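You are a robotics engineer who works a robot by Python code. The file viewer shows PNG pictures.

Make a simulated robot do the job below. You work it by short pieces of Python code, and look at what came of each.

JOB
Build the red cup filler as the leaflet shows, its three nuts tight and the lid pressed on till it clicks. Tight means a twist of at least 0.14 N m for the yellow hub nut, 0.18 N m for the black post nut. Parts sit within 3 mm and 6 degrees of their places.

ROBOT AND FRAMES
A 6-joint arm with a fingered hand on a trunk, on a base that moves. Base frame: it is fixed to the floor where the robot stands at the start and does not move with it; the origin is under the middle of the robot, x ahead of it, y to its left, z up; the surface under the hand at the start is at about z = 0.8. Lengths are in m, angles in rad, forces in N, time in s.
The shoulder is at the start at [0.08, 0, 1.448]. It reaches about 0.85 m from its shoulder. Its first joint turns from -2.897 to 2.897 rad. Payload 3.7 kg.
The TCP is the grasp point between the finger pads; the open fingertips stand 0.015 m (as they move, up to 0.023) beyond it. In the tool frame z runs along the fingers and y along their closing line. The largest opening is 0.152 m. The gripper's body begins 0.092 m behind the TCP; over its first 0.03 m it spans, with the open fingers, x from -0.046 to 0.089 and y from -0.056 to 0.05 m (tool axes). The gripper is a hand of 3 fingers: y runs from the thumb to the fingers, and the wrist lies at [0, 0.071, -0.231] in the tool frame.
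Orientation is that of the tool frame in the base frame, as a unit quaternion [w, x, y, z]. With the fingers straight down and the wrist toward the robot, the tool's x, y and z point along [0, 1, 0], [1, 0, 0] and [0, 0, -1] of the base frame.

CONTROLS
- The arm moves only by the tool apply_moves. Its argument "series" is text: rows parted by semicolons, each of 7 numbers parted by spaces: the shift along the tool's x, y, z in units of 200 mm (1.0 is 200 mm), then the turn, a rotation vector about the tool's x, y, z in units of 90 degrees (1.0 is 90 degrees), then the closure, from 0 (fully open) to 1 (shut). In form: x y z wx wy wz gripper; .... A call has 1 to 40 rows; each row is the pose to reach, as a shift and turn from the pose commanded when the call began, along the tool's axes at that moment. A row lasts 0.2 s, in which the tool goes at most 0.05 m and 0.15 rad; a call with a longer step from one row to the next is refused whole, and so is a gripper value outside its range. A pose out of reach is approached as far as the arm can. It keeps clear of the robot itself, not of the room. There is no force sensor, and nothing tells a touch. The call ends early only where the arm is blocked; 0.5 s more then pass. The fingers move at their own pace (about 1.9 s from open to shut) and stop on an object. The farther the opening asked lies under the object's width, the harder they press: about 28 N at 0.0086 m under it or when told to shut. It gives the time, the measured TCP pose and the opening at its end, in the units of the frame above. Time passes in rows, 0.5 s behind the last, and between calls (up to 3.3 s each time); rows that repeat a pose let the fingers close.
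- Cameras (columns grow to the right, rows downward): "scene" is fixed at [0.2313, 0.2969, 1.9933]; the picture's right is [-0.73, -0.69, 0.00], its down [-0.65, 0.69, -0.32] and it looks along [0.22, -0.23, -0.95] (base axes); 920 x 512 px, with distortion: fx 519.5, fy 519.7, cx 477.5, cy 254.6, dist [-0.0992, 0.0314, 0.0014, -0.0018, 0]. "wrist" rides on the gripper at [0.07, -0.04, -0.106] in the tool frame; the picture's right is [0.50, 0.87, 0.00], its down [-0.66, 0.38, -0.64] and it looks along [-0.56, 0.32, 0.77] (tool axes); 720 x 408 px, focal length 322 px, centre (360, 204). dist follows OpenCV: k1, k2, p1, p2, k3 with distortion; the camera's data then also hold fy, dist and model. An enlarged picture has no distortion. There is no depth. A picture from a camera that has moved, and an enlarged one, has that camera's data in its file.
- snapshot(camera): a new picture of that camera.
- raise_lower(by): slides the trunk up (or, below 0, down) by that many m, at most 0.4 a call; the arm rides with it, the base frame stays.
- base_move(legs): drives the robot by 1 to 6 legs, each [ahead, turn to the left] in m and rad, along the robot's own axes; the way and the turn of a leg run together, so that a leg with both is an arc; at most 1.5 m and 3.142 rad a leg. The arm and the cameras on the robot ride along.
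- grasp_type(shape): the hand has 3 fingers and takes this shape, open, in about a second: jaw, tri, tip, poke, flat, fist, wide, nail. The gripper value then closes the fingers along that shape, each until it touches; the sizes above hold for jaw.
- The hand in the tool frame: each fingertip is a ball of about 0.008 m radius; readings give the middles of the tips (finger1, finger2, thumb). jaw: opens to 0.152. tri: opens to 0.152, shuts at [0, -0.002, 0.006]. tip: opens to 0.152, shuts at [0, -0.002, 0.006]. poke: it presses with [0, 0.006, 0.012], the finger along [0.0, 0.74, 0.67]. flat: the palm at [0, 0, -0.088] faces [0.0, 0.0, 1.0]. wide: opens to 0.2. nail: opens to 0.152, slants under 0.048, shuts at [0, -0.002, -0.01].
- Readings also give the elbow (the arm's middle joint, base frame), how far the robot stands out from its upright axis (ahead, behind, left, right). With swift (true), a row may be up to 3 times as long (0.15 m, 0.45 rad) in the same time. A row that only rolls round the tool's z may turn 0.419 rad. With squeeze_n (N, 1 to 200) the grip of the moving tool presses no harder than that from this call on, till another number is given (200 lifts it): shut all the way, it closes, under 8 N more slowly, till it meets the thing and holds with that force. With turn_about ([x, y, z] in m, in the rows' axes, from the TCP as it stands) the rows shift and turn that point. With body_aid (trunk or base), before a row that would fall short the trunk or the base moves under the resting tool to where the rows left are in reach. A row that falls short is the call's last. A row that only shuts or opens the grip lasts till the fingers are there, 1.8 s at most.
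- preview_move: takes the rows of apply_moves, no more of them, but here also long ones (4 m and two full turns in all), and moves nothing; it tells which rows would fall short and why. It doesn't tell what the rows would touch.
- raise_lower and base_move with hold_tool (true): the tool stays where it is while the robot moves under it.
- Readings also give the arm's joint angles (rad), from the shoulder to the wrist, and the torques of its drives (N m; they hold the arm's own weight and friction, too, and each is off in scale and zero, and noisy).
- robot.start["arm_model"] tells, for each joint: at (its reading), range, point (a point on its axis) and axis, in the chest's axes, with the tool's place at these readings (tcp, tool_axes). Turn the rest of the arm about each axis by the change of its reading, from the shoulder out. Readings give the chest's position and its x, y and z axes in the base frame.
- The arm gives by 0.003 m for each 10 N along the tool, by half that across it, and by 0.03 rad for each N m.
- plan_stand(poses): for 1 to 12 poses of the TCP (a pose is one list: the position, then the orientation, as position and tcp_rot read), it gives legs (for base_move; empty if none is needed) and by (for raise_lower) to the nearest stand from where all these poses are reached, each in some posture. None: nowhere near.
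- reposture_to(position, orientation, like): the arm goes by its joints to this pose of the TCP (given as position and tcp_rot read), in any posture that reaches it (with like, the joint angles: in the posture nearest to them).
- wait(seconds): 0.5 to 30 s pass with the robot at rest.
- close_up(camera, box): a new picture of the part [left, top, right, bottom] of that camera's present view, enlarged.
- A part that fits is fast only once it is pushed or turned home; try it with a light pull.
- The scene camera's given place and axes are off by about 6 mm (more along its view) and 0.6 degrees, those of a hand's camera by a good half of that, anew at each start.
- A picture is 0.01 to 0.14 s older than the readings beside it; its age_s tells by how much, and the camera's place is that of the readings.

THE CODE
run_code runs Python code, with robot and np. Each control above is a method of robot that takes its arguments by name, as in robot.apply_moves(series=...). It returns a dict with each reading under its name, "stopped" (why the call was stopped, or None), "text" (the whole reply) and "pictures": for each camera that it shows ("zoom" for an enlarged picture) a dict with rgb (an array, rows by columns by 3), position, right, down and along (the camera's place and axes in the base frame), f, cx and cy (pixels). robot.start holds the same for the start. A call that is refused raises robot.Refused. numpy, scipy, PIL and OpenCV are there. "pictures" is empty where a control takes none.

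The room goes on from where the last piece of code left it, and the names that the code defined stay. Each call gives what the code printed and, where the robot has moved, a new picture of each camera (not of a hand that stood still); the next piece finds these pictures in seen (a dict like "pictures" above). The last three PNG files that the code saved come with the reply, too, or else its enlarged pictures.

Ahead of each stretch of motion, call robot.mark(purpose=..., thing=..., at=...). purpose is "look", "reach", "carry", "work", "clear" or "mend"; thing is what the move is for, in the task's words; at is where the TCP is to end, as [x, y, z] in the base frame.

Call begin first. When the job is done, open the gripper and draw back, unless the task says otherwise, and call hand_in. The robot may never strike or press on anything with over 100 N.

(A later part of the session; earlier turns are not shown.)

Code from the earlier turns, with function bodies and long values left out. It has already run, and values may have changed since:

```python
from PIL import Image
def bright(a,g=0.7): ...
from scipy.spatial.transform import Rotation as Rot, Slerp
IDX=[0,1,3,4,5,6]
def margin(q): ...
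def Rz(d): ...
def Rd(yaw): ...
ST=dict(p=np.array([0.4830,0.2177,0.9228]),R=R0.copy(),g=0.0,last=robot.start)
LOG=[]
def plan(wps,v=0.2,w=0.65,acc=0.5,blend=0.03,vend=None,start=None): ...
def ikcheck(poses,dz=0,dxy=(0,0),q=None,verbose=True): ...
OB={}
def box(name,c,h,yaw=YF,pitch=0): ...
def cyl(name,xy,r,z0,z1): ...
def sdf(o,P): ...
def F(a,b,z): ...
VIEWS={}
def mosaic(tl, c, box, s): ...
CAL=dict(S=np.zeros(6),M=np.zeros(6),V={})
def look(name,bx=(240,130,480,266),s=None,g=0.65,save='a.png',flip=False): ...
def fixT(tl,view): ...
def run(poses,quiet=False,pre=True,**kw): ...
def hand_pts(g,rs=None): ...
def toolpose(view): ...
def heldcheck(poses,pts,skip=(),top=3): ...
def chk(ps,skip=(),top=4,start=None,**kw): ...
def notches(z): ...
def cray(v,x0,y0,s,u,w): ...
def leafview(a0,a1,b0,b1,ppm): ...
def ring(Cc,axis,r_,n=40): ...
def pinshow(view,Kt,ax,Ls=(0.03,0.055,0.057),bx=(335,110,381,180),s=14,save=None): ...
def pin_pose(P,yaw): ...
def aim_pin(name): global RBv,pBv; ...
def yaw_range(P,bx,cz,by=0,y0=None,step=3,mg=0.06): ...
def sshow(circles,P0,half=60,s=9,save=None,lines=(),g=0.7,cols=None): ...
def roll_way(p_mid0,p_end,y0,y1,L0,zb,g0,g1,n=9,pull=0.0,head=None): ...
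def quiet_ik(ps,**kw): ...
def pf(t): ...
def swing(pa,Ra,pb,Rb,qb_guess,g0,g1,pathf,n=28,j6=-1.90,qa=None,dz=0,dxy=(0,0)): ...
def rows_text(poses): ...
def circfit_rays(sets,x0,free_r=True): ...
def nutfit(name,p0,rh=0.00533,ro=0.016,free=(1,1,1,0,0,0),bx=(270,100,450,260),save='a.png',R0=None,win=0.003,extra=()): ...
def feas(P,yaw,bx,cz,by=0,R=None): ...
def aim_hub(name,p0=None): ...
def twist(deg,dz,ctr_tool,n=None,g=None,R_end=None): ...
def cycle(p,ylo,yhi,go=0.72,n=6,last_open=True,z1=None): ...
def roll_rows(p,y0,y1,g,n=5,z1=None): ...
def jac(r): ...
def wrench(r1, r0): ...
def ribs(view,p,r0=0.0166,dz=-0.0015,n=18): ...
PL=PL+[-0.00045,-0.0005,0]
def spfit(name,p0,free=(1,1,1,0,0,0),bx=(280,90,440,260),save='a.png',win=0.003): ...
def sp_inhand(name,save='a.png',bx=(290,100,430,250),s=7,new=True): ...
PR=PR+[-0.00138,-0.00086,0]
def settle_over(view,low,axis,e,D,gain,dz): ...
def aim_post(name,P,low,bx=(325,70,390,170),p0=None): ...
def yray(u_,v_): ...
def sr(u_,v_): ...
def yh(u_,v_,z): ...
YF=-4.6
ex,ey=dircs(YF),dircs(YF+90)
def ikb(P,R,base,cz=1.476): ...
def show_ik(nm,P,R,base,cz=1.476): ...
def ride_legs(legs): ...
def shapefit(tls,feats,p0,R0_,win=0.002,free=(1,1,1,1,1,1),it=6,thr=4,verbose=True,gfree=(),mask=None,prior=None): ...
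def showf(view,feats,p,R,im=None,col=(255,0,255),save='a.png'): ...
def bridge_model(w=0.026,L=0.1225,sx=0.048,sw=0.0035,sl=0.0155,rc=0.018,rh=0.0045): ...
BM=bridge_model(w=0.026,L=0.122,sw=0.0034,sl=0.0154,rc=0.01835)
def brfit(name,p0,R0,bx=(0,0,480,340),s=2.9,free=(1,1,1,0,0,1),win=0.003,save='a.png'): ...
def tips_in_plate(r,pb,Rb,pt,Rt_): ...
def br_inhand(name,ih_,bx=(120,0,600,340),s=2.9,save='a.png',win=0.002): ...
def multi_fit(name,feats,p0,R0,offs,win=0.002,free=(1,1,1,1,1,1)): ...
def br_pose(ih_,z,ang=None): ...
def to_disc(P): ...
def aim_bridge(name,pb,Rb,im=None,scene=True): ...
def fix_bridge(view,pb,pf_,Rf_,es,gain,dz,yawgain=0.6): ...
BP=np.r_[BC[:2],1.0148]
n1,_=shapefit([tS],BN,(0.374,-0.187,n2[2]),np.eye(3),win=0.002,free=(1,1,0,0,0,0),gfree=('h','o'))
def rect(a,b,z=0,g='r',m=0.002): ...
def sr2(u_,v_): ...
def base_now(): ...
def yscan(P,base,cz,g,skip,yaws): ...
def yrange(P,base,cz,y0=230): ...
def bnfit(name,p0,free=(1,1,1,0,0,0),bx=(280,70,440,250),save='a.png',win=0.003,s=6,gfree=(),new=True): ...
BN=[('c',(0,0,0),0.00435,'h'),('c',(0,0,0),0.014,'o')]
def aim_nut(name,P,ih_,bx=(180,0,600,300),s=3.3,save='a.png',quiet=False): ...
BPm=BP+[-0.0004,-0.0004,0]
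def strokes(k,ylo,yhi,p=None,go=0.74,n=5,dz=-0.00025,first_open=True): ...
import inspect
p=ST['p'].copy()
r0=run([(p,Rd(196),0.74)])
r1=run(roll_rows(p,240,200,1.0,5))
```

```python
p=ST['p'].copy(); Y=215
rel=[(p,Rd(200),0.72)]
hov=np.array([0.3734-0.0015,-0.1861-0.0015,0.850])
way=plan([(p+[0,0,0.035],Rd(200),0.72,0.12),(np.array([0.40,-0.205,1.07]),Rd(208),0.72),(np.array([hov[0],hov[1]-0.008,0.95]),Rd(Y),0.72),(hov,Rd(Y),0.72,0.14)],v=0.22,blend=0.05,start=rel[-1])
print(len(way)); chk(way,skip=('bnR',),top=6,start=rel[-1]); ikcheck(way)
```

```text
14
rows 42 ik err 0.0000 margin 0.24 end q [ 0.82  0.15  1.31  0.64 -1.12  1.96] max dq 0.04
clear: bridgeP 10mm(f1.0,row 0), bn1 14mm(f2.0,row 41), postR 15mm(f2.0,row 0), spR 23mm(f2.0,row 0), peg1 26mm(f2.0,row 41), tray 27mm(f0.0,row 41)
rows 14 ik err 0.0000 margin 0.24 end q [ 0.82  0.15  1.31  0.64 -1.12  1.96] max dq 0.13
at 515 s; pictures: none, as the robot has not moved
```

```python
robot.mark(purpose='clear',thing='black post nut',at=[float(v) for v in p+[0,0,0.035]])
r0=run(rel); wrench(r1,r0)
robot.mark(purpose='reach',thing='second black post nut',at=[0.3734,-0.1861,0.8255])
run(way)
pn1,Rn1,pt,Rt_=bnfit('k26',np.array([0.3734,-0.1861,0.8230]),bx=(280,40,440,220))
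```

```text
t 516.0 pos [ 0.5271 -0.1043  1.0324] err mm [ 1.9  1.  -2. ] rot err deg [-0.02  0.57  0.04] w 0.0441 stopped None
dtau [ 0.54 -1.24  0.25 -0.39 -0.58  0.49] wrench [-6.34  3.39  2.19 -0.62 -0.57 -0.76] | regularised [-3.62  1.04  1.79 -0.04  0.01 -0.57]
t 519.2 pos [ 0.372  -0.185   0.8498] err mm [ 0.1  2.6 -0.2] rot err deg [-0.09  0.57 -0.03] w 0.043 stopped None
k26 mount [ 0.0712 -0.0391 -0.1057]
edges 166 inl 0.95 p [ 0.3727 -0.1865  0.8249] tilt [0. 0.] ang 0.00 {}
nut - tcp [  1.43  -0.46 -25.46] in tool [ 1.37 -1.12 25.44] tool lean [ 0.61 -0.05]
at 519 s; pictures: scene, wrist, a.png
```

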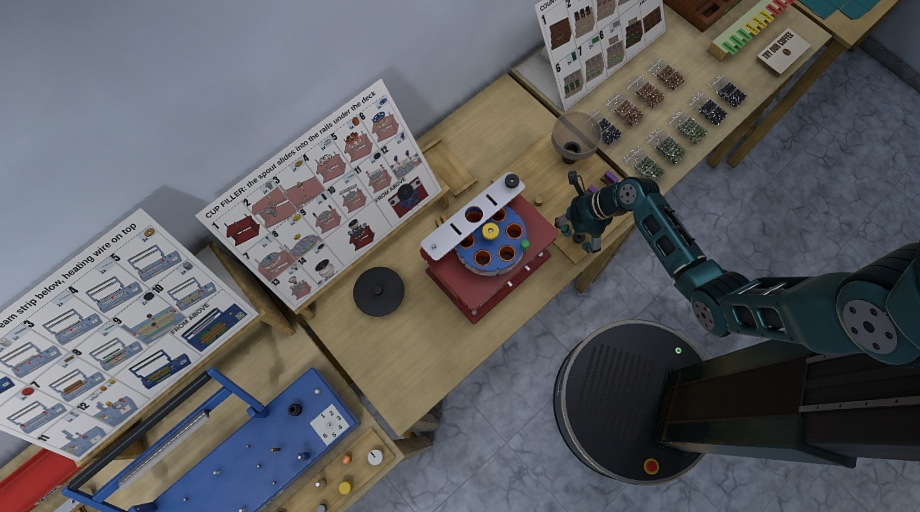

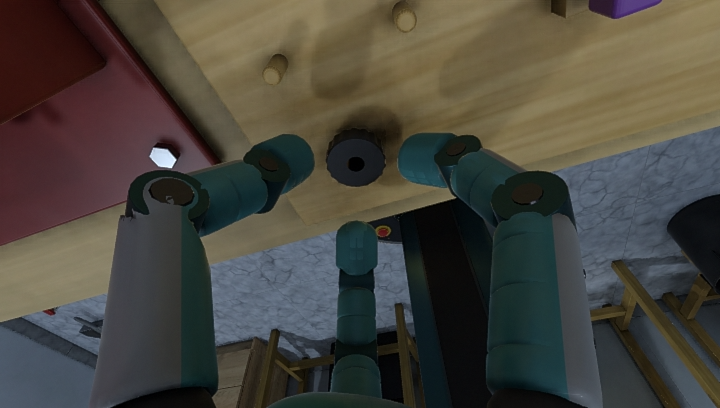

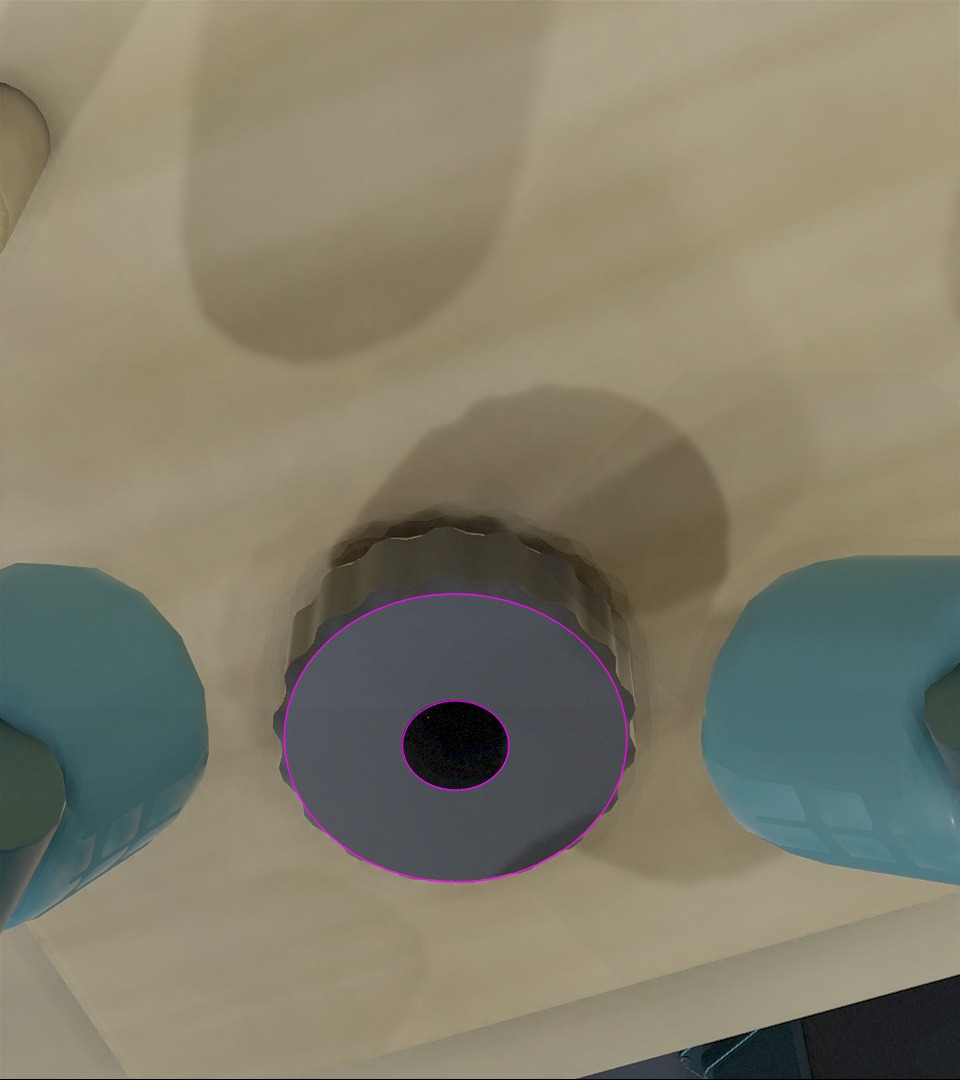

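```python
tgt=ST['p']+[0.0011,-0.0004,-0.0230]
rows=plan([(tgt,None,0.72,0.08)])+[(tgt,ST['R'],1.0)]
r=run(rows,squeeze_n=12); print(r['fingertips'])
pn1,Rn1,pt,Rt_=bnfit('k27',(np.array([0,0.0005,0.002]),),free=(1,1,1,1,1,0))
ihn=(Rt_.T@(pn1-pt),None); print(ihn)
```

```text
t 521.7 pos [ 0.3745 -0.1856  0.826 ] err mm [ 1.5  2.4 -1. ] rot err deg [0.01 0.77 0.08] w 0.025 stopped None
[[0.0174, 0.0102, 0.0058], [-0.0193, 0.0107, 0.006], [-0.0001, -0.0197, 0.006]]
k27 mount [ 0.0706 -0.0378 -0.1057]
edges 166 inl 0.97 p [ 0.3707 -0.1872  0.8237] tilt [0.27 1.  ] ang -0.00 {}
nut - tcp [-1.93 -0.26 -2.71] in tool [-0.87  1.71  2.74] tool lean [ 0.67 -0.04]
(array([-0.0009,  0.0017,  0.0027]), None)
at 522 s; pictures: scene, wrist, a.png
```

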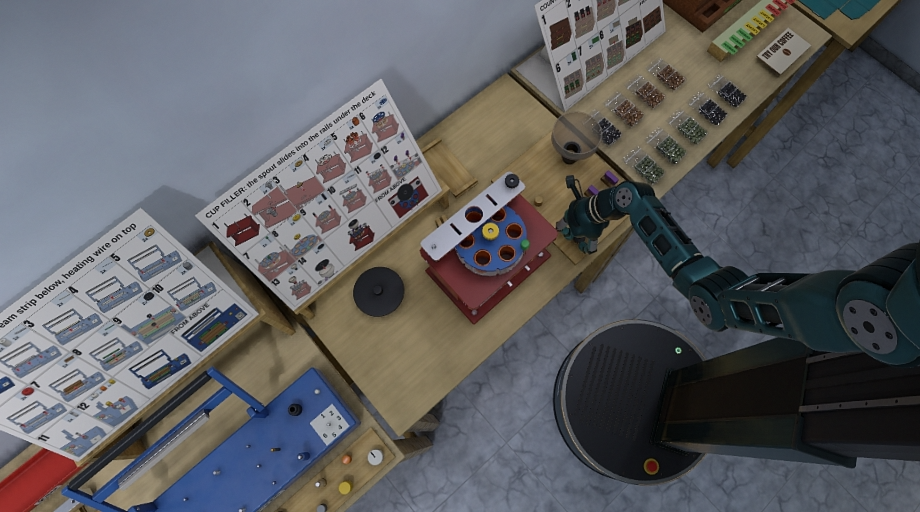

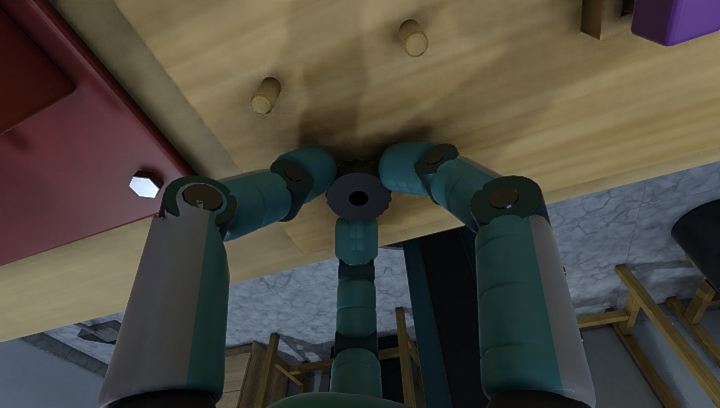

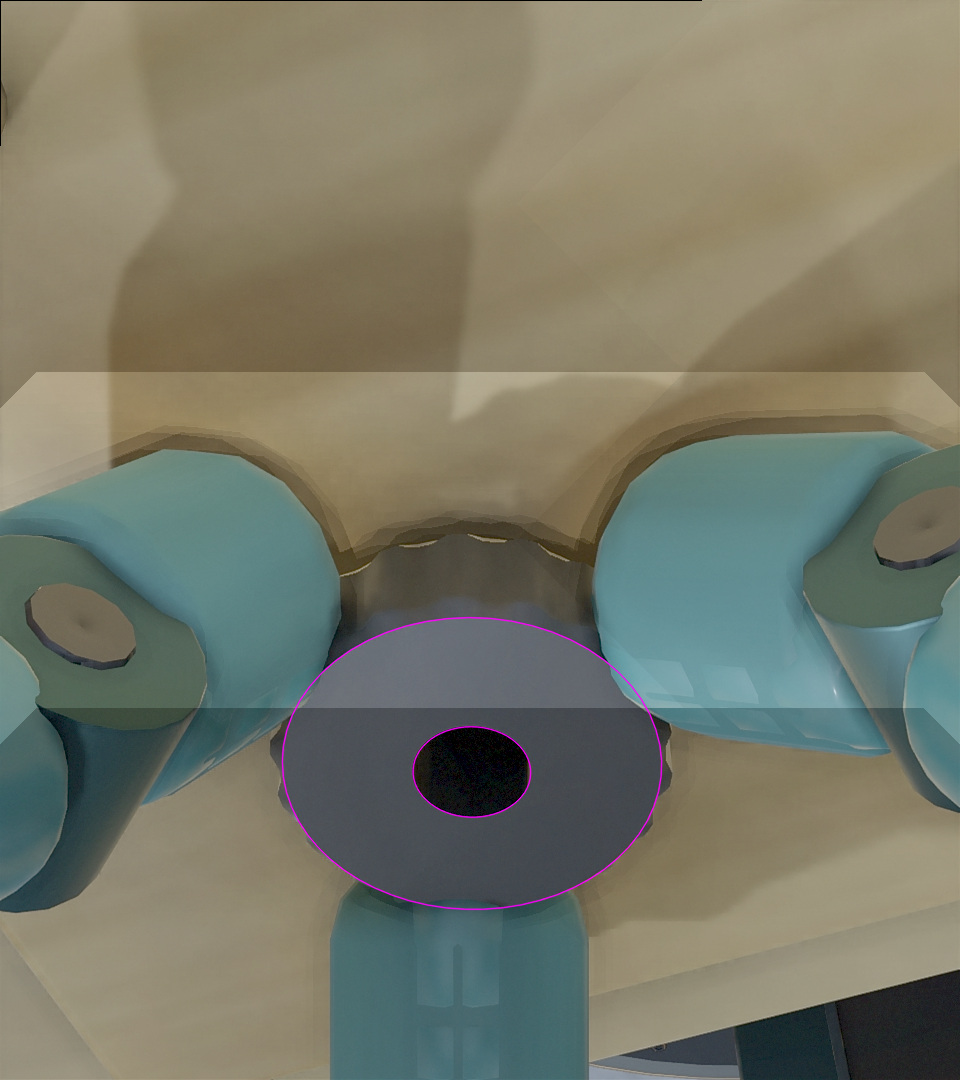

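```python
b=base_now(); print(b)
h=np.array([np.cos(np.radians(b[2])),np.sin(np.radians(b[2]))])
B1=F(-0.0447,-0.305,0.8455); B2=F(-0.0447,-0.365,0.8455)
S1=BP-0.048*ey; S2=BP+0.048*ey
for dd in (0.04,0.055,0.07,0.09):
    bb=(b[0]+dd*h[0],b[1]+dd*h[1],b[2])
    print(dd,'PL',yrange(PL+[0,0,0.025],bb,1.476),yrange(PL+[0,0,0.008],bb,1.476),'B1',yrange(B1,bb,1.476),'B2',yrange(B2,bb,1.476),'S1',yrange(S1+[0,0,0.06],bb,1.476),'S2',yrange(S2+[0,0,0.06],bb,1.476))
```

```text
(np.float64(-0.0741), np.float64(-0.1331), np.float64(24.53784178211893))
0.04 PL (212, 310, 100) (212, 304, 94) B1 (170, 248, 80) B2 (170, 218, 50) S1 (198, 270, 74) S2 (208, 290, 84)
0.055 PL (212, 312, 102) (212, 318, 108) B1 (170, 254, 86) B2 (170, 222, 54) S1 (198, 266, 70) S2 (208, 284, 78)
0.07 PL (212, 300, 90) (212, 308, 98) B1 (170, 260, 92) B2 (170, 226, 58) S1 (196, 262, 68) S2 (208, 278, 72)
0.09 PL (212, 292, 82) (212, 298, 88) B1 (170, 268, 100) B2 (170, 232, 64) S1 (196, 256, 62) S2 (208, 274, 68)
at 522 s; pictures: none, as the robot has not moved
```

```python
def after_leg(b,a,t):
    th=np.radians(b[2]); 
    if abs(t)<1e-6: return (b[0]+a*np.cos(th),b[1]+a*np.sin(th),b[2])
    R_=a/t; return (b[0]+R_*(np.sin(th+t)-np.sin(th)),b[1]-R_*(np.cos(th+t)-np.cos(th)),b[2]+np.degrees(t))
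def mg(P,y,bb,cz=1.476):
    q,e=ikb(P,Rd(y),bb,cz); return margin(q) if e<5e-4 and q[3]>0.4 else -1
for a,t in [(0.055,0),(0.055,0.3),(0.07,0.3),(0.07,0.5),(0.09,0.5),(0.09,0.7),(0.11,0.7),(0.11,0.9),(0.13,0.9)]:
    bb=after_leg(b,a,t)
    print((a,t),np.round(bb,3),'PL',yrange(PL+[0,0,0.025],bb,1.476),yrange(PL+[0,0,0.008],bb,1.476),[round(mg(P,205.4,bb),2) for P in (B1,B2,S1+[0,0,0.07],S2+[0,0,0.07],S2+[0,0,0.02])])
```

```text
(0.055, 0) [-0.024 -0.11  24.538] PL (212, 312, 102) (212, 318, 108) [np.float64(0.88), np.float64(0.72), np.float64(0.21), np.float64(0.05), np.float64(0.07)]
(0.055, 0.3) [-0.028 -0.103 41.727] PL (208, 314, 108) (208, 308, 102) [np.float64(0.78), -1, np.float64(0.27), np.float64(0.11), np.float64(0.14)]
(0.07, 0.3) [-0.016 -0.095 41.727] PL (208, 302, 96) (208, 322, 116) [np.float64(0.81), -1, np.float64(0.28), np.float64(0.11), np.float64(0.14)]
(0.07, 0.5) [-0.02  -0.09  53.186] PL (206, 314, 110) (206, 308, 104) [np.float64(0.58), -1, np.float64(0.32), np.float64(0.15), np.float64(0.19)]
(0.09, 0.5) [-0.005 -0.077 53.186] PL (206, 294, 90) (206, 302, 98) [np.float64(0.61), -1, np.float64(0.34), np.float64(0.16), np.float64(0.2)]
(0.09, 0.7) [-0.011 -0.071 64.645] PL (204, 312, 110) (204, 306, 104) [-1, -1, np.float64(0.37), np.float64(0.2), np.float64(0.24)]
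(0.11, 0.7) [ 0.003 -0.057 64.645] PL (202, 292, 92) (202, 300, 100) [-1, -1, np.float64(0.39), np.float64(0.22), np.float64(0.26)]
(0.11, 0.9) [-0.006 -0.051 76.104] PL (200, 304, 106) (200, 298, 100) [-1, -1, np.float64(0.43), np.float64(0.25), np.float64(0.3)]
(0.13, 0.9) [ 0.006 -0.036 76.104] PL (200, 294, 96) (198, 310, 114) [-1, -1, np.float64(0.45), np.float64(0.27), np.float64(0.32)]
at 522 s; pictures: none, as the robot has not moved
```

```python
for a,t in [(0.06,0.1),(0.06,0.15),(0.065,0.15),(0.065,0.2)]:
    bb=after_leg(b,a,t)
    print((a,t),np.round(bb,3),'PL',yrange(PL+[0,0,0.025],bb,1.476),yrange(PL+[0,0,0.008],bb,1.476),[float(round(mg(P,205.4,bb),2)) for P in (B1,B2,S1+[0,0,0.07],S2+[0,0,0.07],S2+[0,0,0.02])],ikb(B2,Rd(205.4),bb)[0][IDX].round(2))
for nm,P in (('B1',B1),('B2',B2)):
    yscan(P-[0,0,0.002]+0.004*ey,after_leg(b,0.06,0.12),1.476,0.72,('br1' if nm=='B1' else 'br2',),[145.4,205.4,265.4])
    yscan(P-[0,0,0.002]+0.004*ey,after_leg(b,0.06,0.12),1.476,0.8,('br1' if nm=='B1' else 'br2',),[145.4,205.4,265.4])
p=ST['p'].copy()
up=plan([(p+[0,0,0.06],None,None,0.15),(np.array([0.385,-0.185,1.0]),Rd(225),None),(np.array([0.42,-0.13,1.085]),Rd(240),None)],v=0.22,blend=0.05)
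chk(up,skip=('bn1',),top=6); heldcheck(up,np.array([[0.015*np.cos(a),0.015*np.sin(a),0.017] for a in np.arange(0,6.28,0.5)]))
```

```text
(0.06, 0.1) [-0.021 -0.105 30.267] PL (212, 306, 96) (210, 320, 112) [0.88, 0.63, 0.24, 0.07, 0.09] [ 1.35  0.54  0.66  0.76 -1.1   1.56]
(0.06, 0.15) [-0.022 -0.104 33.132] PL (210, 308, 100) (210, 318, 110) [0.89, 0.56, 0.25, 0.08, 0.1] [ 1.4   0.58  0.59  0.77 -1.07  1.53]
(0.065, 0.15) [-0.017 -0.102 33.132] PL (210, 304, 96) (210, 324, 116) [0.88, 0.58, 0.25, 0.08, 0.11] [ 1.41  0.57  0.61  0.77 -1.09  1.53]
(0.065, 0.2) [-0.018 -0.1   35.997] PL (210, 304, 96) (210, 322, 114) [0.88, 0.49, 0.26, 0.09, 0.12] [ 1.46  0.61  0.53  0.78 -1.06  1.5 ]
205 6 br2:f0.1
205 11 br2:f0.1
205 -2 hopper:f2.2
205 1 hopper:f2.2
rows 30 ik err 0.0000 margin 0.09 end q [ 0.66  0.42  1.83  0.71 -1.91  2.23] max dq 0.05
clear: tray 14mm(f0.0,row 0), table 24mm(f0.0,row 0), peg1 26mm(f2.1,row 0), deck 28mm(palm,row 0), peg2 38mm(f0.1,row 0), br1 49mm(f0.2,row 0)
held: bn1 -2mm(row 0), tray 8mm(row 0), table 18mm(row 0)
at 522 s; pictures: none, as the robot has not moved
```

```python
print(OB['hopper'],OB['br2'],OB['bh2'])
def clr(P,R,g,skip,bb,cz=1.476,top=3):
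    q,e=ikb(P,R,bb,cz); pts,rad,nm=hand_pts(g); PP=pts@R.T+P
    w=sorted((lambda d:(round(d.min()*1000),n+':'+nm[d.argmin()]))(sdf(o_,PP)-rad) for n,o_ in OB.items() if n not in skip)[:top]
    return 'e %.1f mg %.2f q3 %.2f %s'%(e*1000,margin(q),q[3],w)
bb=after_leg(b,0.06,0.1)
for lean in (0,5,8,12):
    L=Rot.from_rotvec(-np.radians(lean)*ey).as_matrix(); R=L@Rd(205.4)
    print(lean,'B2',clr(B2+[0,0,-0.002]-0.004*ey,R,0.76,('br2',),bb),'| up',clr(B2+[0,0,0.03]-0.004*ey,R,0.82,('br2',),bb,top=1))
    for nm,S in (('S1',S1),('S2',S2)): print('    ',nm,clr(S+[0,0,0.02],R,0.76,('bridgeP',),bb),clr(S+[0,0,0.06],R,0.8,('bridgeP',),bb,top=1))
for cz in (1.476,1.42,1.36):
    print(cz,'265',clr(B2+[0,0,-0.002]+0.004*ey,Rd(265.4),0.76,('br2',),bb,cz))
```

```text
('c', array([ 0.529, -0.339,  0.916]), array([0.0585, 0.019 ]), None) ('b', array([ 0.4123, -0.3548,  0.8275]), array([0.018, 0.007, 0.018]), array([[ 0.9968,  0.0802,  0.    ],
       [-0.0802,  0.9968,  0.    ],
       [ 0.    ,  0.    ,  1.    ]])) ('b', array([ 0.4123, -0.3548,  0.814 ]), array([0.0215, 0.0095, 0.0055]), array([[ 0.9968,  0.0802,  0.    ],
       [-0.0802,  0.9968,  0.    ],
       [ 0.    ,  0.    ,  1.    ]]))
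0 B2 e 0.0 mg 0.57 q3 0.61 [(0, 'hopper:f2.2'), (4, 'hcone1:f2.2'), (11, 'bh2:f1.0')] | up e 0.0 mg 0.78 q3 0.89 [(-1, 'hopper:f2.2')]
     S1 e 0.0 mg 0.28 q3 1.62 [(5, 'bnR:f0.0'), (15, 'postR:f0.1'), (18, 'ynut:f1.0')] e 0.0 mg 0.25 q3 1.71 [(40, 'bnR:f0.0')]
     S2 e 0.0 mg 0.09 q3 1.55 [(29, 'wdisc:f0.0'), (29, 'ynut:f0.0'), (37, 'postL:f1.0')] e 0.0 mg 0.07 q3 1.63 [(55, 'ynut:f0.0')]
5 B2 e 0.0 mg 0.67 q3 0.71 [(2, 'hopper:f2.2'), (8, 'hcone1:f2.2'), (9, 'bh2:f1.0')] | up e 0.0 mg 0.79 q3 0.95 [(3, 'hopper:f2.2')]
     S1 e 0.0 mg 0.31 q3 1.70 [(5, 'bnR:f0.0'), (15, 'postR:f0.1'), (16, 'ynut:f1.1')] e 0.0 mg 0.27 q3 1.79 [(40, 'bnR:f0.0')]
     S2 e 0.0 mg 0.10 q3 1.63 [(28, 'wdisc:f1.0'), (29, 'ynut:f0.0'), (36, 'postL:f1.0')] e 0.0 mg 0.08 q3 1.71 [(55, 'ynut:f0.0')]
8 B2 e 0.0 mg 0.71 q3 0.74 [(4, 'hopper:f2.2'), (8, 'bh2:f1.0'), (10, 'hcone1:f2.2')] | up e 0.0 mg 0.79 q3 0.98 [(6, 'hopper:f2.2')]
     S1 e 0.0 mg 0.32 q3 1.74 [(5, 'bnR:f0.0'), (14, 'ynut:f1.1'), (15, 'postR:f0.1')] e 0.0 mg 0.28 q3 1.83 [(40, 'bnR:f0.0')]
     S2 e 0.0 mg 0.11 q3 1.67 [(27, 'wdisc:f1.0'), (28, 'ynut:f0.0'), (36, 'postL:f1.0')] e 0.0 mg 0.09 q3 1.75 [(55, 'postL:f1.0')]
12 B2 e 0.0 mg 0.74 q3 0.78 [(7, 'bh2:f1.0'), (8, 'hopper:f2.2'), (14, 'hcone1:f2.2')] | up e 0.0 mg 0.80 q3 1.01 [(9, 'hopper:f2.2')]
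     S1 e 0.0 mg 0.34 q3 1.79 [(5, 'bnR:f0.0'), (12, 'ynut:f1.1'), (15, 'postR:f0.1')] e 0.0 mg 0.30 q3 1.88 [(40, 'bnR:f0.0')]
     S2 e 0.0 mg 0.12 q3 1.71 [(25, 'wdisc:f1.0'), (28, 'ynut:f0.0'), (36, 'postL:f1.0')] e 0.0 mg 0.10 q3 1.80 [(55, 'postL:f1.0')]
1.476 265 e 43.2 mg 0.37 q3 0.40 [(10, 'br1:f2.0'), (11, 'bh2:f0.0'), (11, 'hopper:cam')]
1.42 265 e 5.6 mg -0.14 q3 -0.10 [(10, 'br1:f2.0'), (11, 'bh2:f0.0'), (11, 'hopper:cam')]
1.36 265 e 0.0 mg 0.04 q3 0.83 [(10, 'br1:f2.0'), (11, 'bh2:f0.0'), (11, 'hopper:cam')]
at 522 s; pictures: none, as the robot has not moved
```

```python
OB.pop('bn1')
robot.mark(purpose='carry',thing='second black post nut',at=[0.5437,0.1055,1.042])
up=plan([(p+[0,0,0.06],None,None,0.15),(np.array([0.385,-0.185,1.0]),Rd(225),None),(np.array([0.42,-0.10,1.075]),Rd(250),None)],v=0.22,blend=0.05)
chk(up,top=3); heldcheck(up[2:],np.array([[0.015*np.cos(a),0.015*np.sin(a),0.017] for a in np.arange(0,6.28,0.5)]))
run(up)
ride_legs([(0.06,0.1)])
b=base_now(); print(b, yrange(PL+[0,0,0.025],b,1.476),yrange(PL+[0,0,0.008],b,1.476))
```

```text
rows 33 ik err 0.0000 margin 0.07 end q [ 0.59  0.42  1.78  0.74 -1.94  2.13] max dq 0.05
clear: tray 14mm(f0.0,row 0), table 24mm(f0.0,row 0), peg1 26mm(f2.1,row 0)
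held: tray 35mm(row 0), peg1 40mm(row 0), table 45mm(row 0)
t 524.4 pos [ 0.4246 -0.0972  1.0735] err mm [ 4.6  2.8 -1.5] rot err deg [-0.09  0.83 -0.15] w 0.0266 stopped None
t 525.9 pos [ 0.4727 -0.0171  1.0712] err mm [ 4.1  4.2 -1.6] rot err deg [-0.02  0.7   0.26] w 0.026 stopped None
chest [-0.0186 -0.1039  1.4759] [-0.0231, -0.1035, 0.526]
(np.float64(-0.0186), np.float64(-0.1039), np.float64(30.26509809584197)) (212, 304, 94) (210, 324, 116)
at 526 s; pictures: scene, wrist
```

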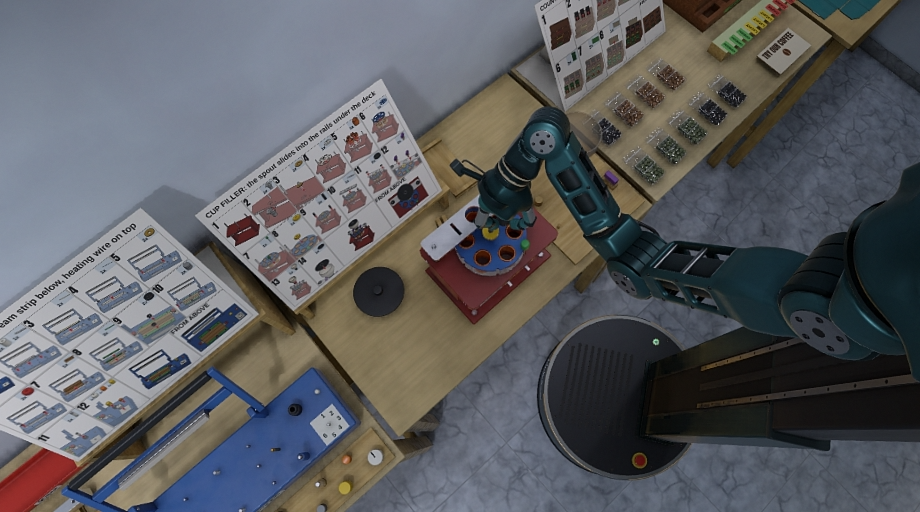

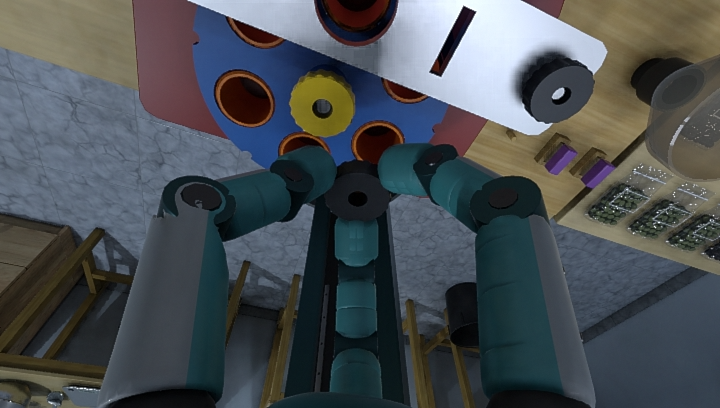

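```python
Y=302; R=Rd(Y)
tg=PL+[0,0,0.007+0.014]-R@ihn[0]+[-0.002,-0.002,0.0015]
way=plan([(tg+[-0.005,-0.008,0.018],Rd(Y-4),None),(tg,R,None,0.08)],v=0.18,blend=0.02)
chk(way,top=5); ikcheck(way)
run(way)
VOFF=np.array([0.001,0.001,0.0])
d,pn,Rn,VOFF=aim_nut('k28',PL,ihn,bx=(180,0,600,300))
```

```text
rows 27 ik err 0.0000 margin 0.02 end q [ 0.32  0.83  0.91  0.7  -1.93  1.41] max dq 0.05
clear: postL 16mm(f0.0,row 26), bridgeP 26mm(f0.0,row 26), spL 34mm(f0.0,row 26), ynut 40mm(f1.0,row 9), postC 44mm(f1.0,row 7)
rows 9 ik err 0.0000 margin 0.02 end q [ 0.32  0.83  0.91  0.7  -1.93  1.41] max dq 0.14
t 528.2 pos [0.543  0.1104 1.0496] err mm [ 1.5  5.  -0.4] rot err deg [0.35 0.46 0.16] w 0.026 stopped None
k28 mount [ 0.0692 -0.0393 -0.1062]
edges 166 inl 0.92 p [0.5423 0.1072 1.0486] tilt [-0.09  0.08] ang 0.00 {}
edges 488 inl 0.97 p [0.5353 0.0004 1.0162] tilt [0. 0.] ang 84.88 {}
nut bottom - post top [-1.85  1.76  8.41] tilt [-0.09  0.08] in tool [-0.64  1.33  2.09] view off [ 0.2 -0.5  1.4]
at 528 s; pictures: scene, wrist, a.png
```

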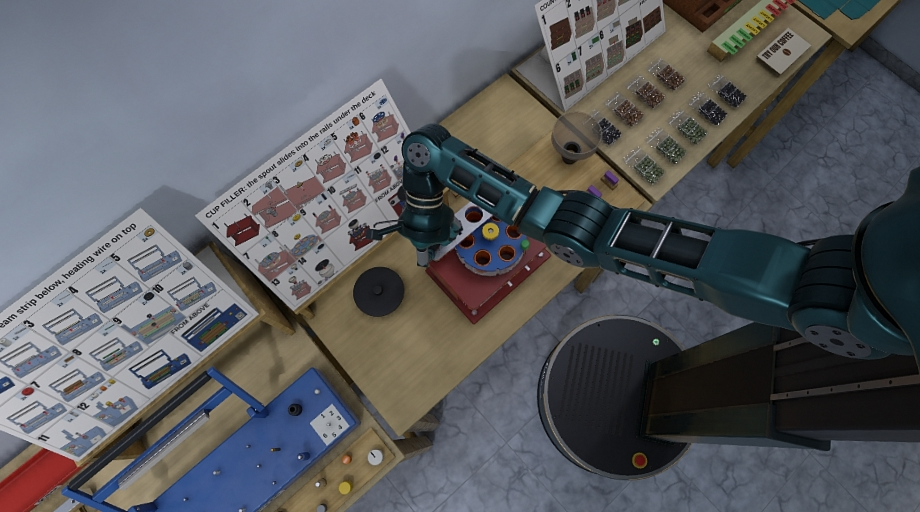

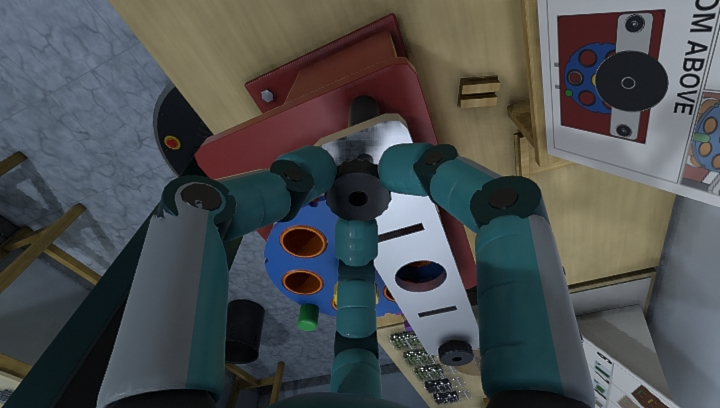

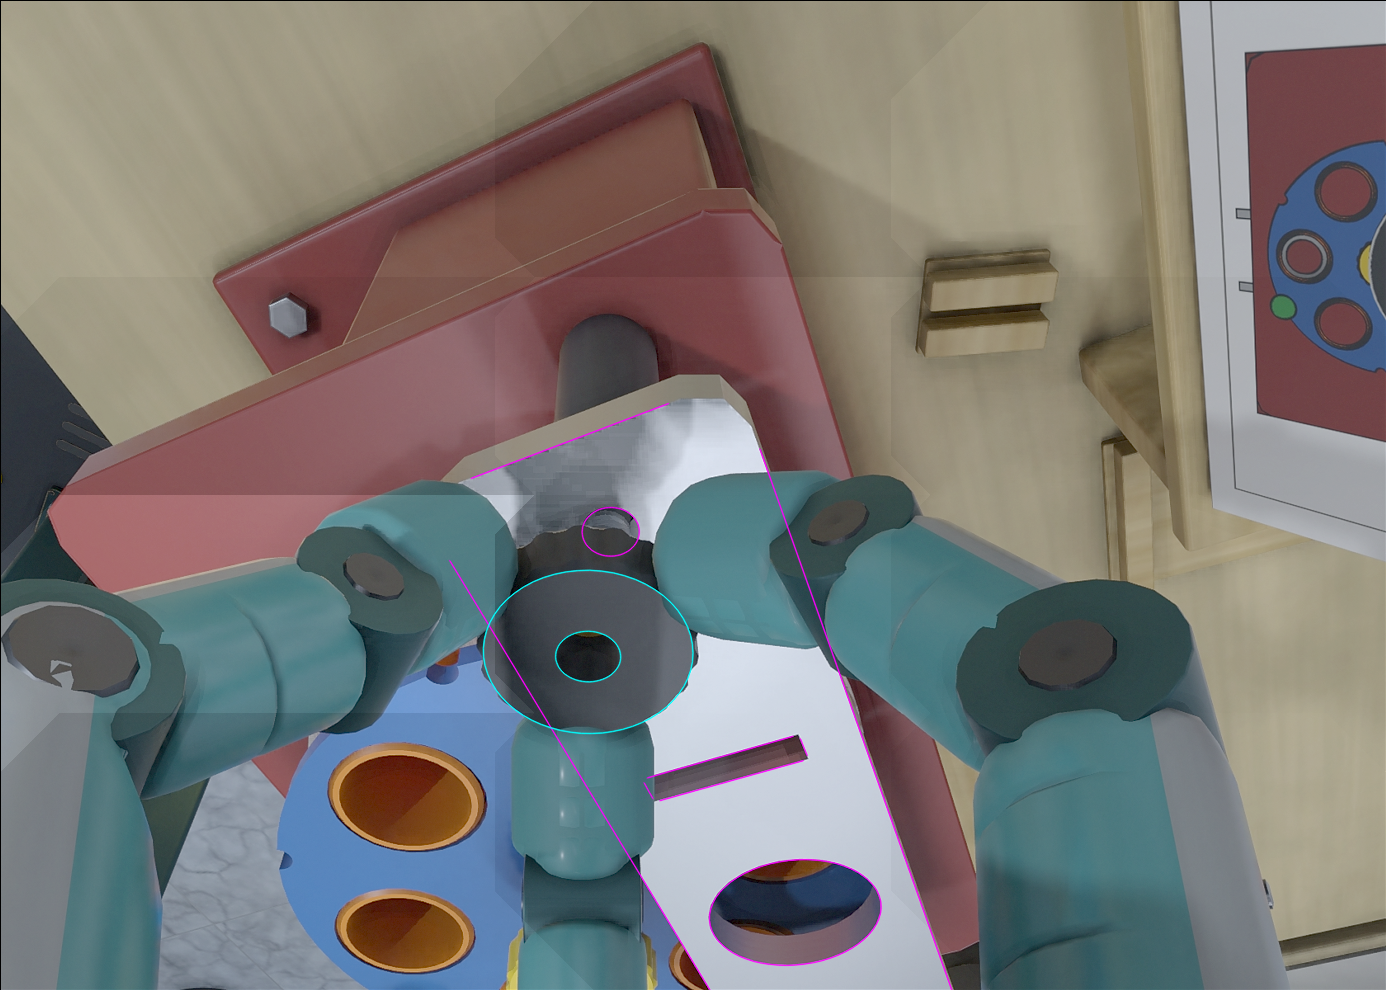

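```python
print(BPm, [f for f in BM if f[0]=='c'])
def aim_nut2(name,sgn,ih_,bx=(180,0,600,300),new=True,save='a.png'):
    if new: look(name,bx,s=3.3,save=None,g=0.55)
    CAL['V'][name]=np.zeros(6); tl=fixT(VIEWS[name]['tl'],name); pt,Rt_=toolpose(name)
    p0=pt+Rt_@ih_[0]
    p,_=shapefit([tl],BN[:1],p0,np.eye(3),win=0.003,free=(1,1,0,0,0,0),it=4,thr=3,verbose=False)
    p,R=shapefit([tl],BN,p,np.eye(3),win=0.0008,free=(1,1,1,1,1,0),it=5,thr=3,verbose=True)
    pb,Rb=shapefit([tl],BM,BP+VOFF,Rz(YF+90),win=0.003,free=(1,1,1,0,0,0),it=5,verbose=False)
    pb,Rb=shapefit([tl],BM,pb,Rb,win=0.0008,free=(1,1,1,0,0,1),it=5,verbose=False)
    pb,Rb=shapefit([tl],BM,pb,Rb,win=0.0008,free=(1,1,1,1,1,1),it=5,verbose=True)
    top=pb+Rb@np.array([0.105*sgn,0,0.010]); d=p-0.014*R[:,2]-top
    im=showf(name,BM,pb,Rb,save=None); showf(name,BN,p,R,im=im,col=(0,255,255),save=save)
    print('nut bottom - post top',(d*1000).round(2),'rel tilt',np.degrees(R[:2,2]-Rb[:2,2]).round(2),'in tool',(Rt_.T@(p-pt)*1000).round(2),'view off',((pb-BP)*1000).round(1))
    return d,p,R,pb,Rb
d,pn,Rn,pb,Rb=aim_nut2('k28',1,ihn,new=False,save=None)
v=VIEWS['k28']; img=bright(mosaic(v['tl'],v['c'],(330,130,400,200),12),0.5); Image.fromarray(img).save('a.png')
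```

```text
[0.5347 0.0004 1.0148] [('c', (0, 0, 0), 0.01835, 'c'), ('c', (-0.105, 0, 0), 0.0045, 'h'), ('c', (0.105, 0, 0), 0.0045, 'h')]
edges 166 inl 0.92 p [0.5423 0.1072 1.0486] tilt [-0.09  0.08] ang 0.00 {}
edges 487 inl 0.98 p [0.5353 0.0005 1.0162] tilt [-0.14 -0.04] ang 84.88 {}
nut bottom - post top [-2.29  2.17  8.25] rel tilt [0.06 0.12] in tool [-0.64  1.33  2.09] view off [ 0.2 -0.4  1.4]
at 528 s; pictures: a.png
```

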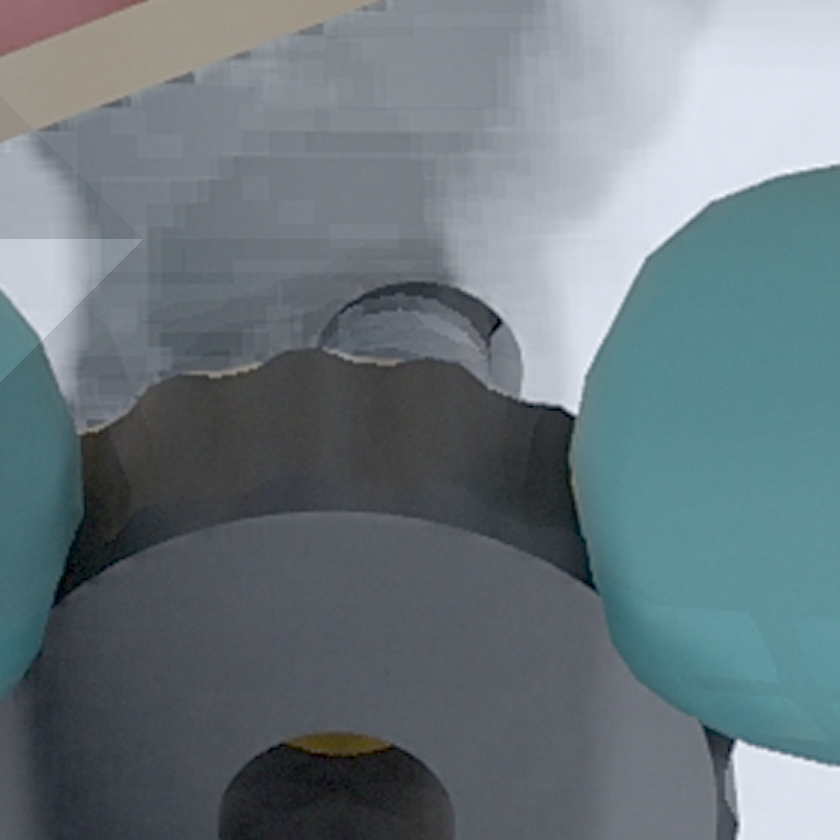

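```python
POFF=np.array([-0.00055,0.0001,0])
tg=ST['p']+[0.0014,-0.0016,-0.005]
run(plan([(tg,None,None,0.04)]))
VOFF=pb-BP
d,pn,Rn,pb,Rb=aim_nut2('k29',1,ihn); print('to true post',((d-POFF)*1000).round(2))
```

```text
t 528.9 pos [0.5459 0.1079 1.045 ] err mm [ 3.   4.1 -0. ] rot err deg [0.35 0.46 0.16] w 0.026 stopped None
k29 mount [ 0.0699 -0.0409 -0.1057]
edges 166 inl 0.92 p [0.545  0.1065 1.0434] tilt [-0.06  0.1 ] ang 0.00 {}
edges 483 inl 0.97 p [0.5362 0.0018 1.0152] tilt [-0.18 -0.01] ang 84.93 {}
nut bottom - post top [-0.49  0.13  4.14] rel tilt [0.12 0.11] in tool [-0.66  1.35  2.15] view off [1.1 0.9 0.4]
to true post [0.06 0.03 4.14]
at 529 s; pictures: scene, wrist, a.png
```

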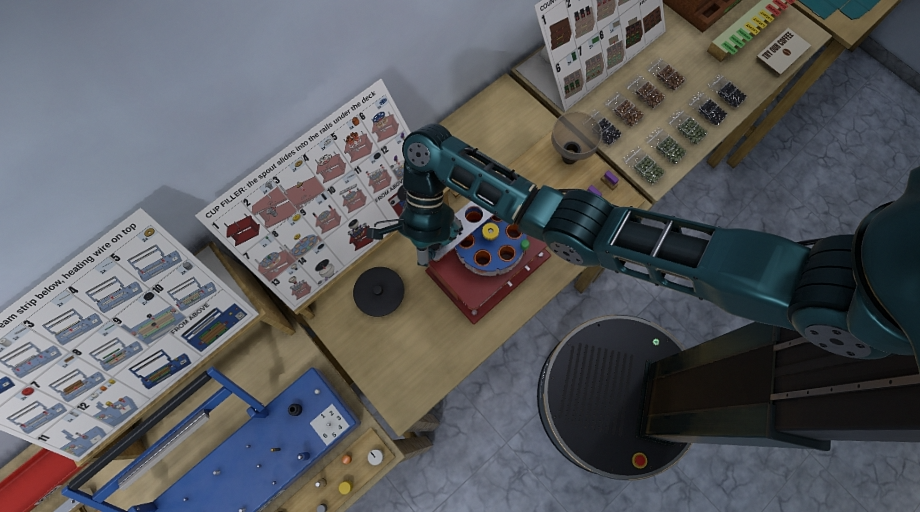

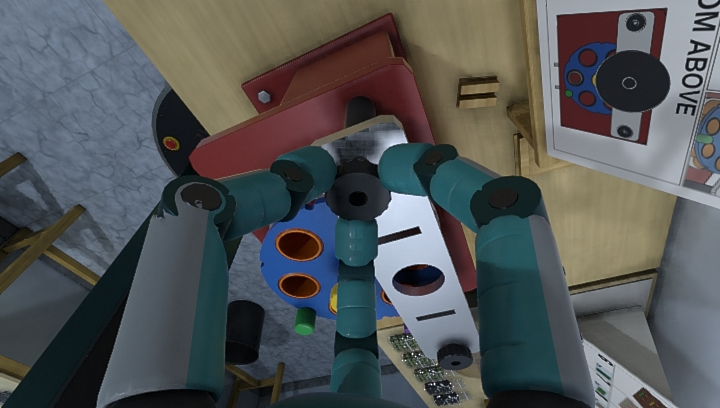

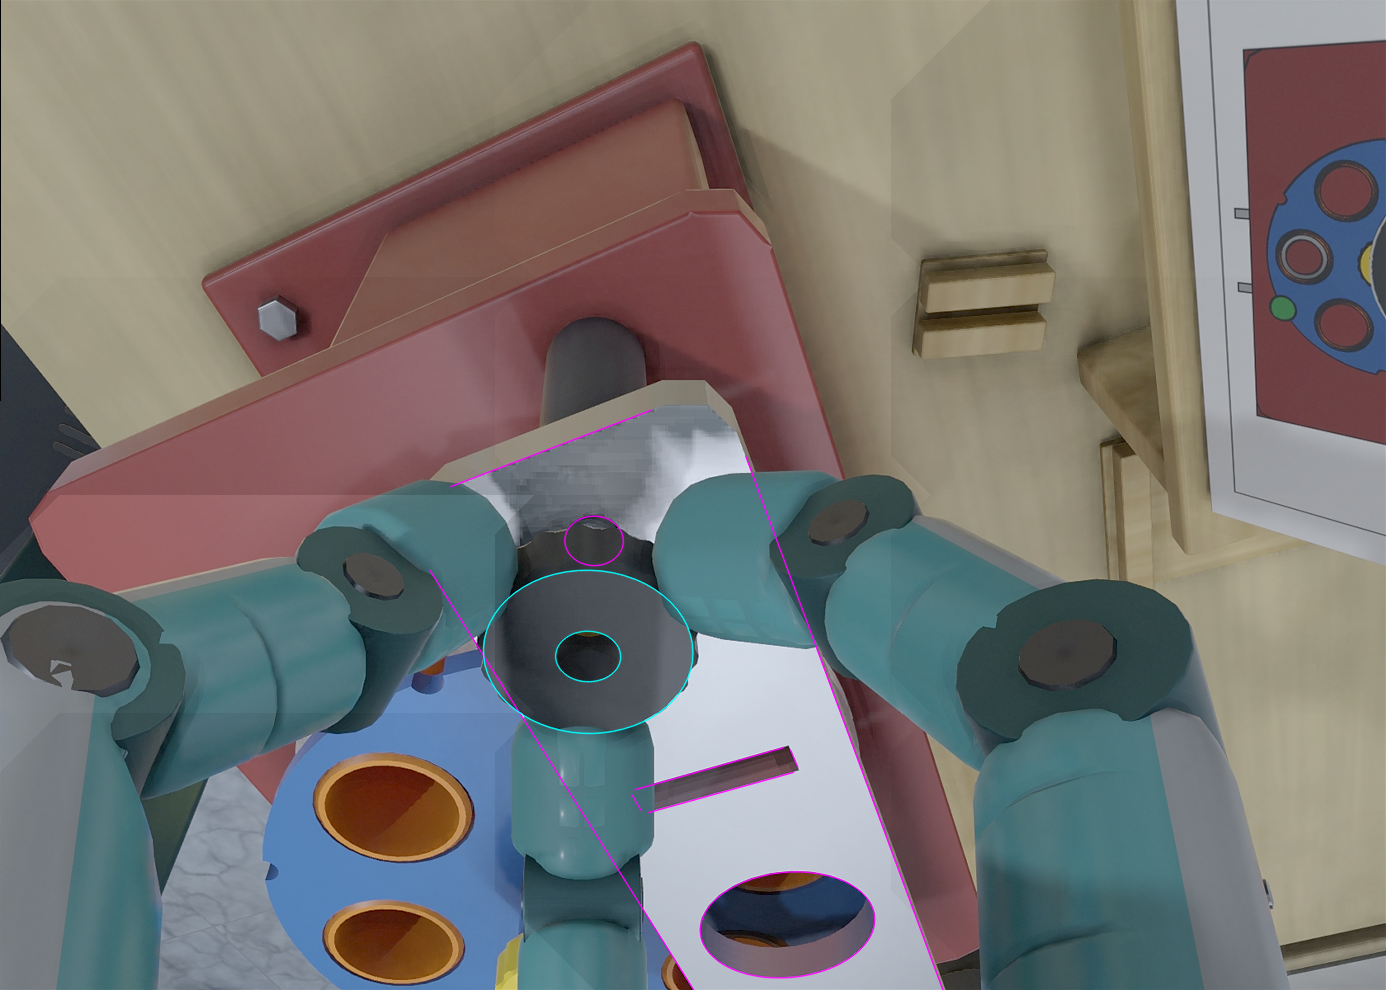

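```python
rfree=ST['last']
tg=ST['p']+[0,0,-0.0088]
r=run(plan([(tg,None,None,0.02)]))
wrench(r,rfree)
VOFF=pb-BP
d,pn,Rn,pb,Rb=aim_nut2('k30',1,ihn); print('to true post',((d-POFF)*1000).round(2))
```

```text
t 530.0 pos [0.5454 0.1077 1.0346] err mm [ 2.5  3.9 -1.6] rot err deg [0.35 0.46 0.16] w 0.026 stopped None
dtau [ 0.12 -0.3   0.14 -0.02  0.01  0.  ] wrench [-3.4   0.91  0.78 -0.29 -0.79 -0.25] | regularised [-0.01 -0.14 -0.04  0.01 -0.01 -0.  ]
k30 mount [ 0.0697 -0.0409 -0.1061]
edges 166 inl 0.93 p [0.5441 0.1065 1.0335] tilt [-0.02  0.04] ang 0.00 {}
edges 376 inl 0.98 p [0.5355 0.0016 1.0146] tilt [-0.02 -0.06] ang 84.95 {}
nut bottom - post top [-0.64  0.35 -5.22] rel tilt [0.   0.11] in tool [-0.6   1.27  2.04] view off [ 0.3  0.8 -0.2]
to true post [-0.09  0.25 -5.22]
at 530 s; pictures: scene, wrist, a.png
```

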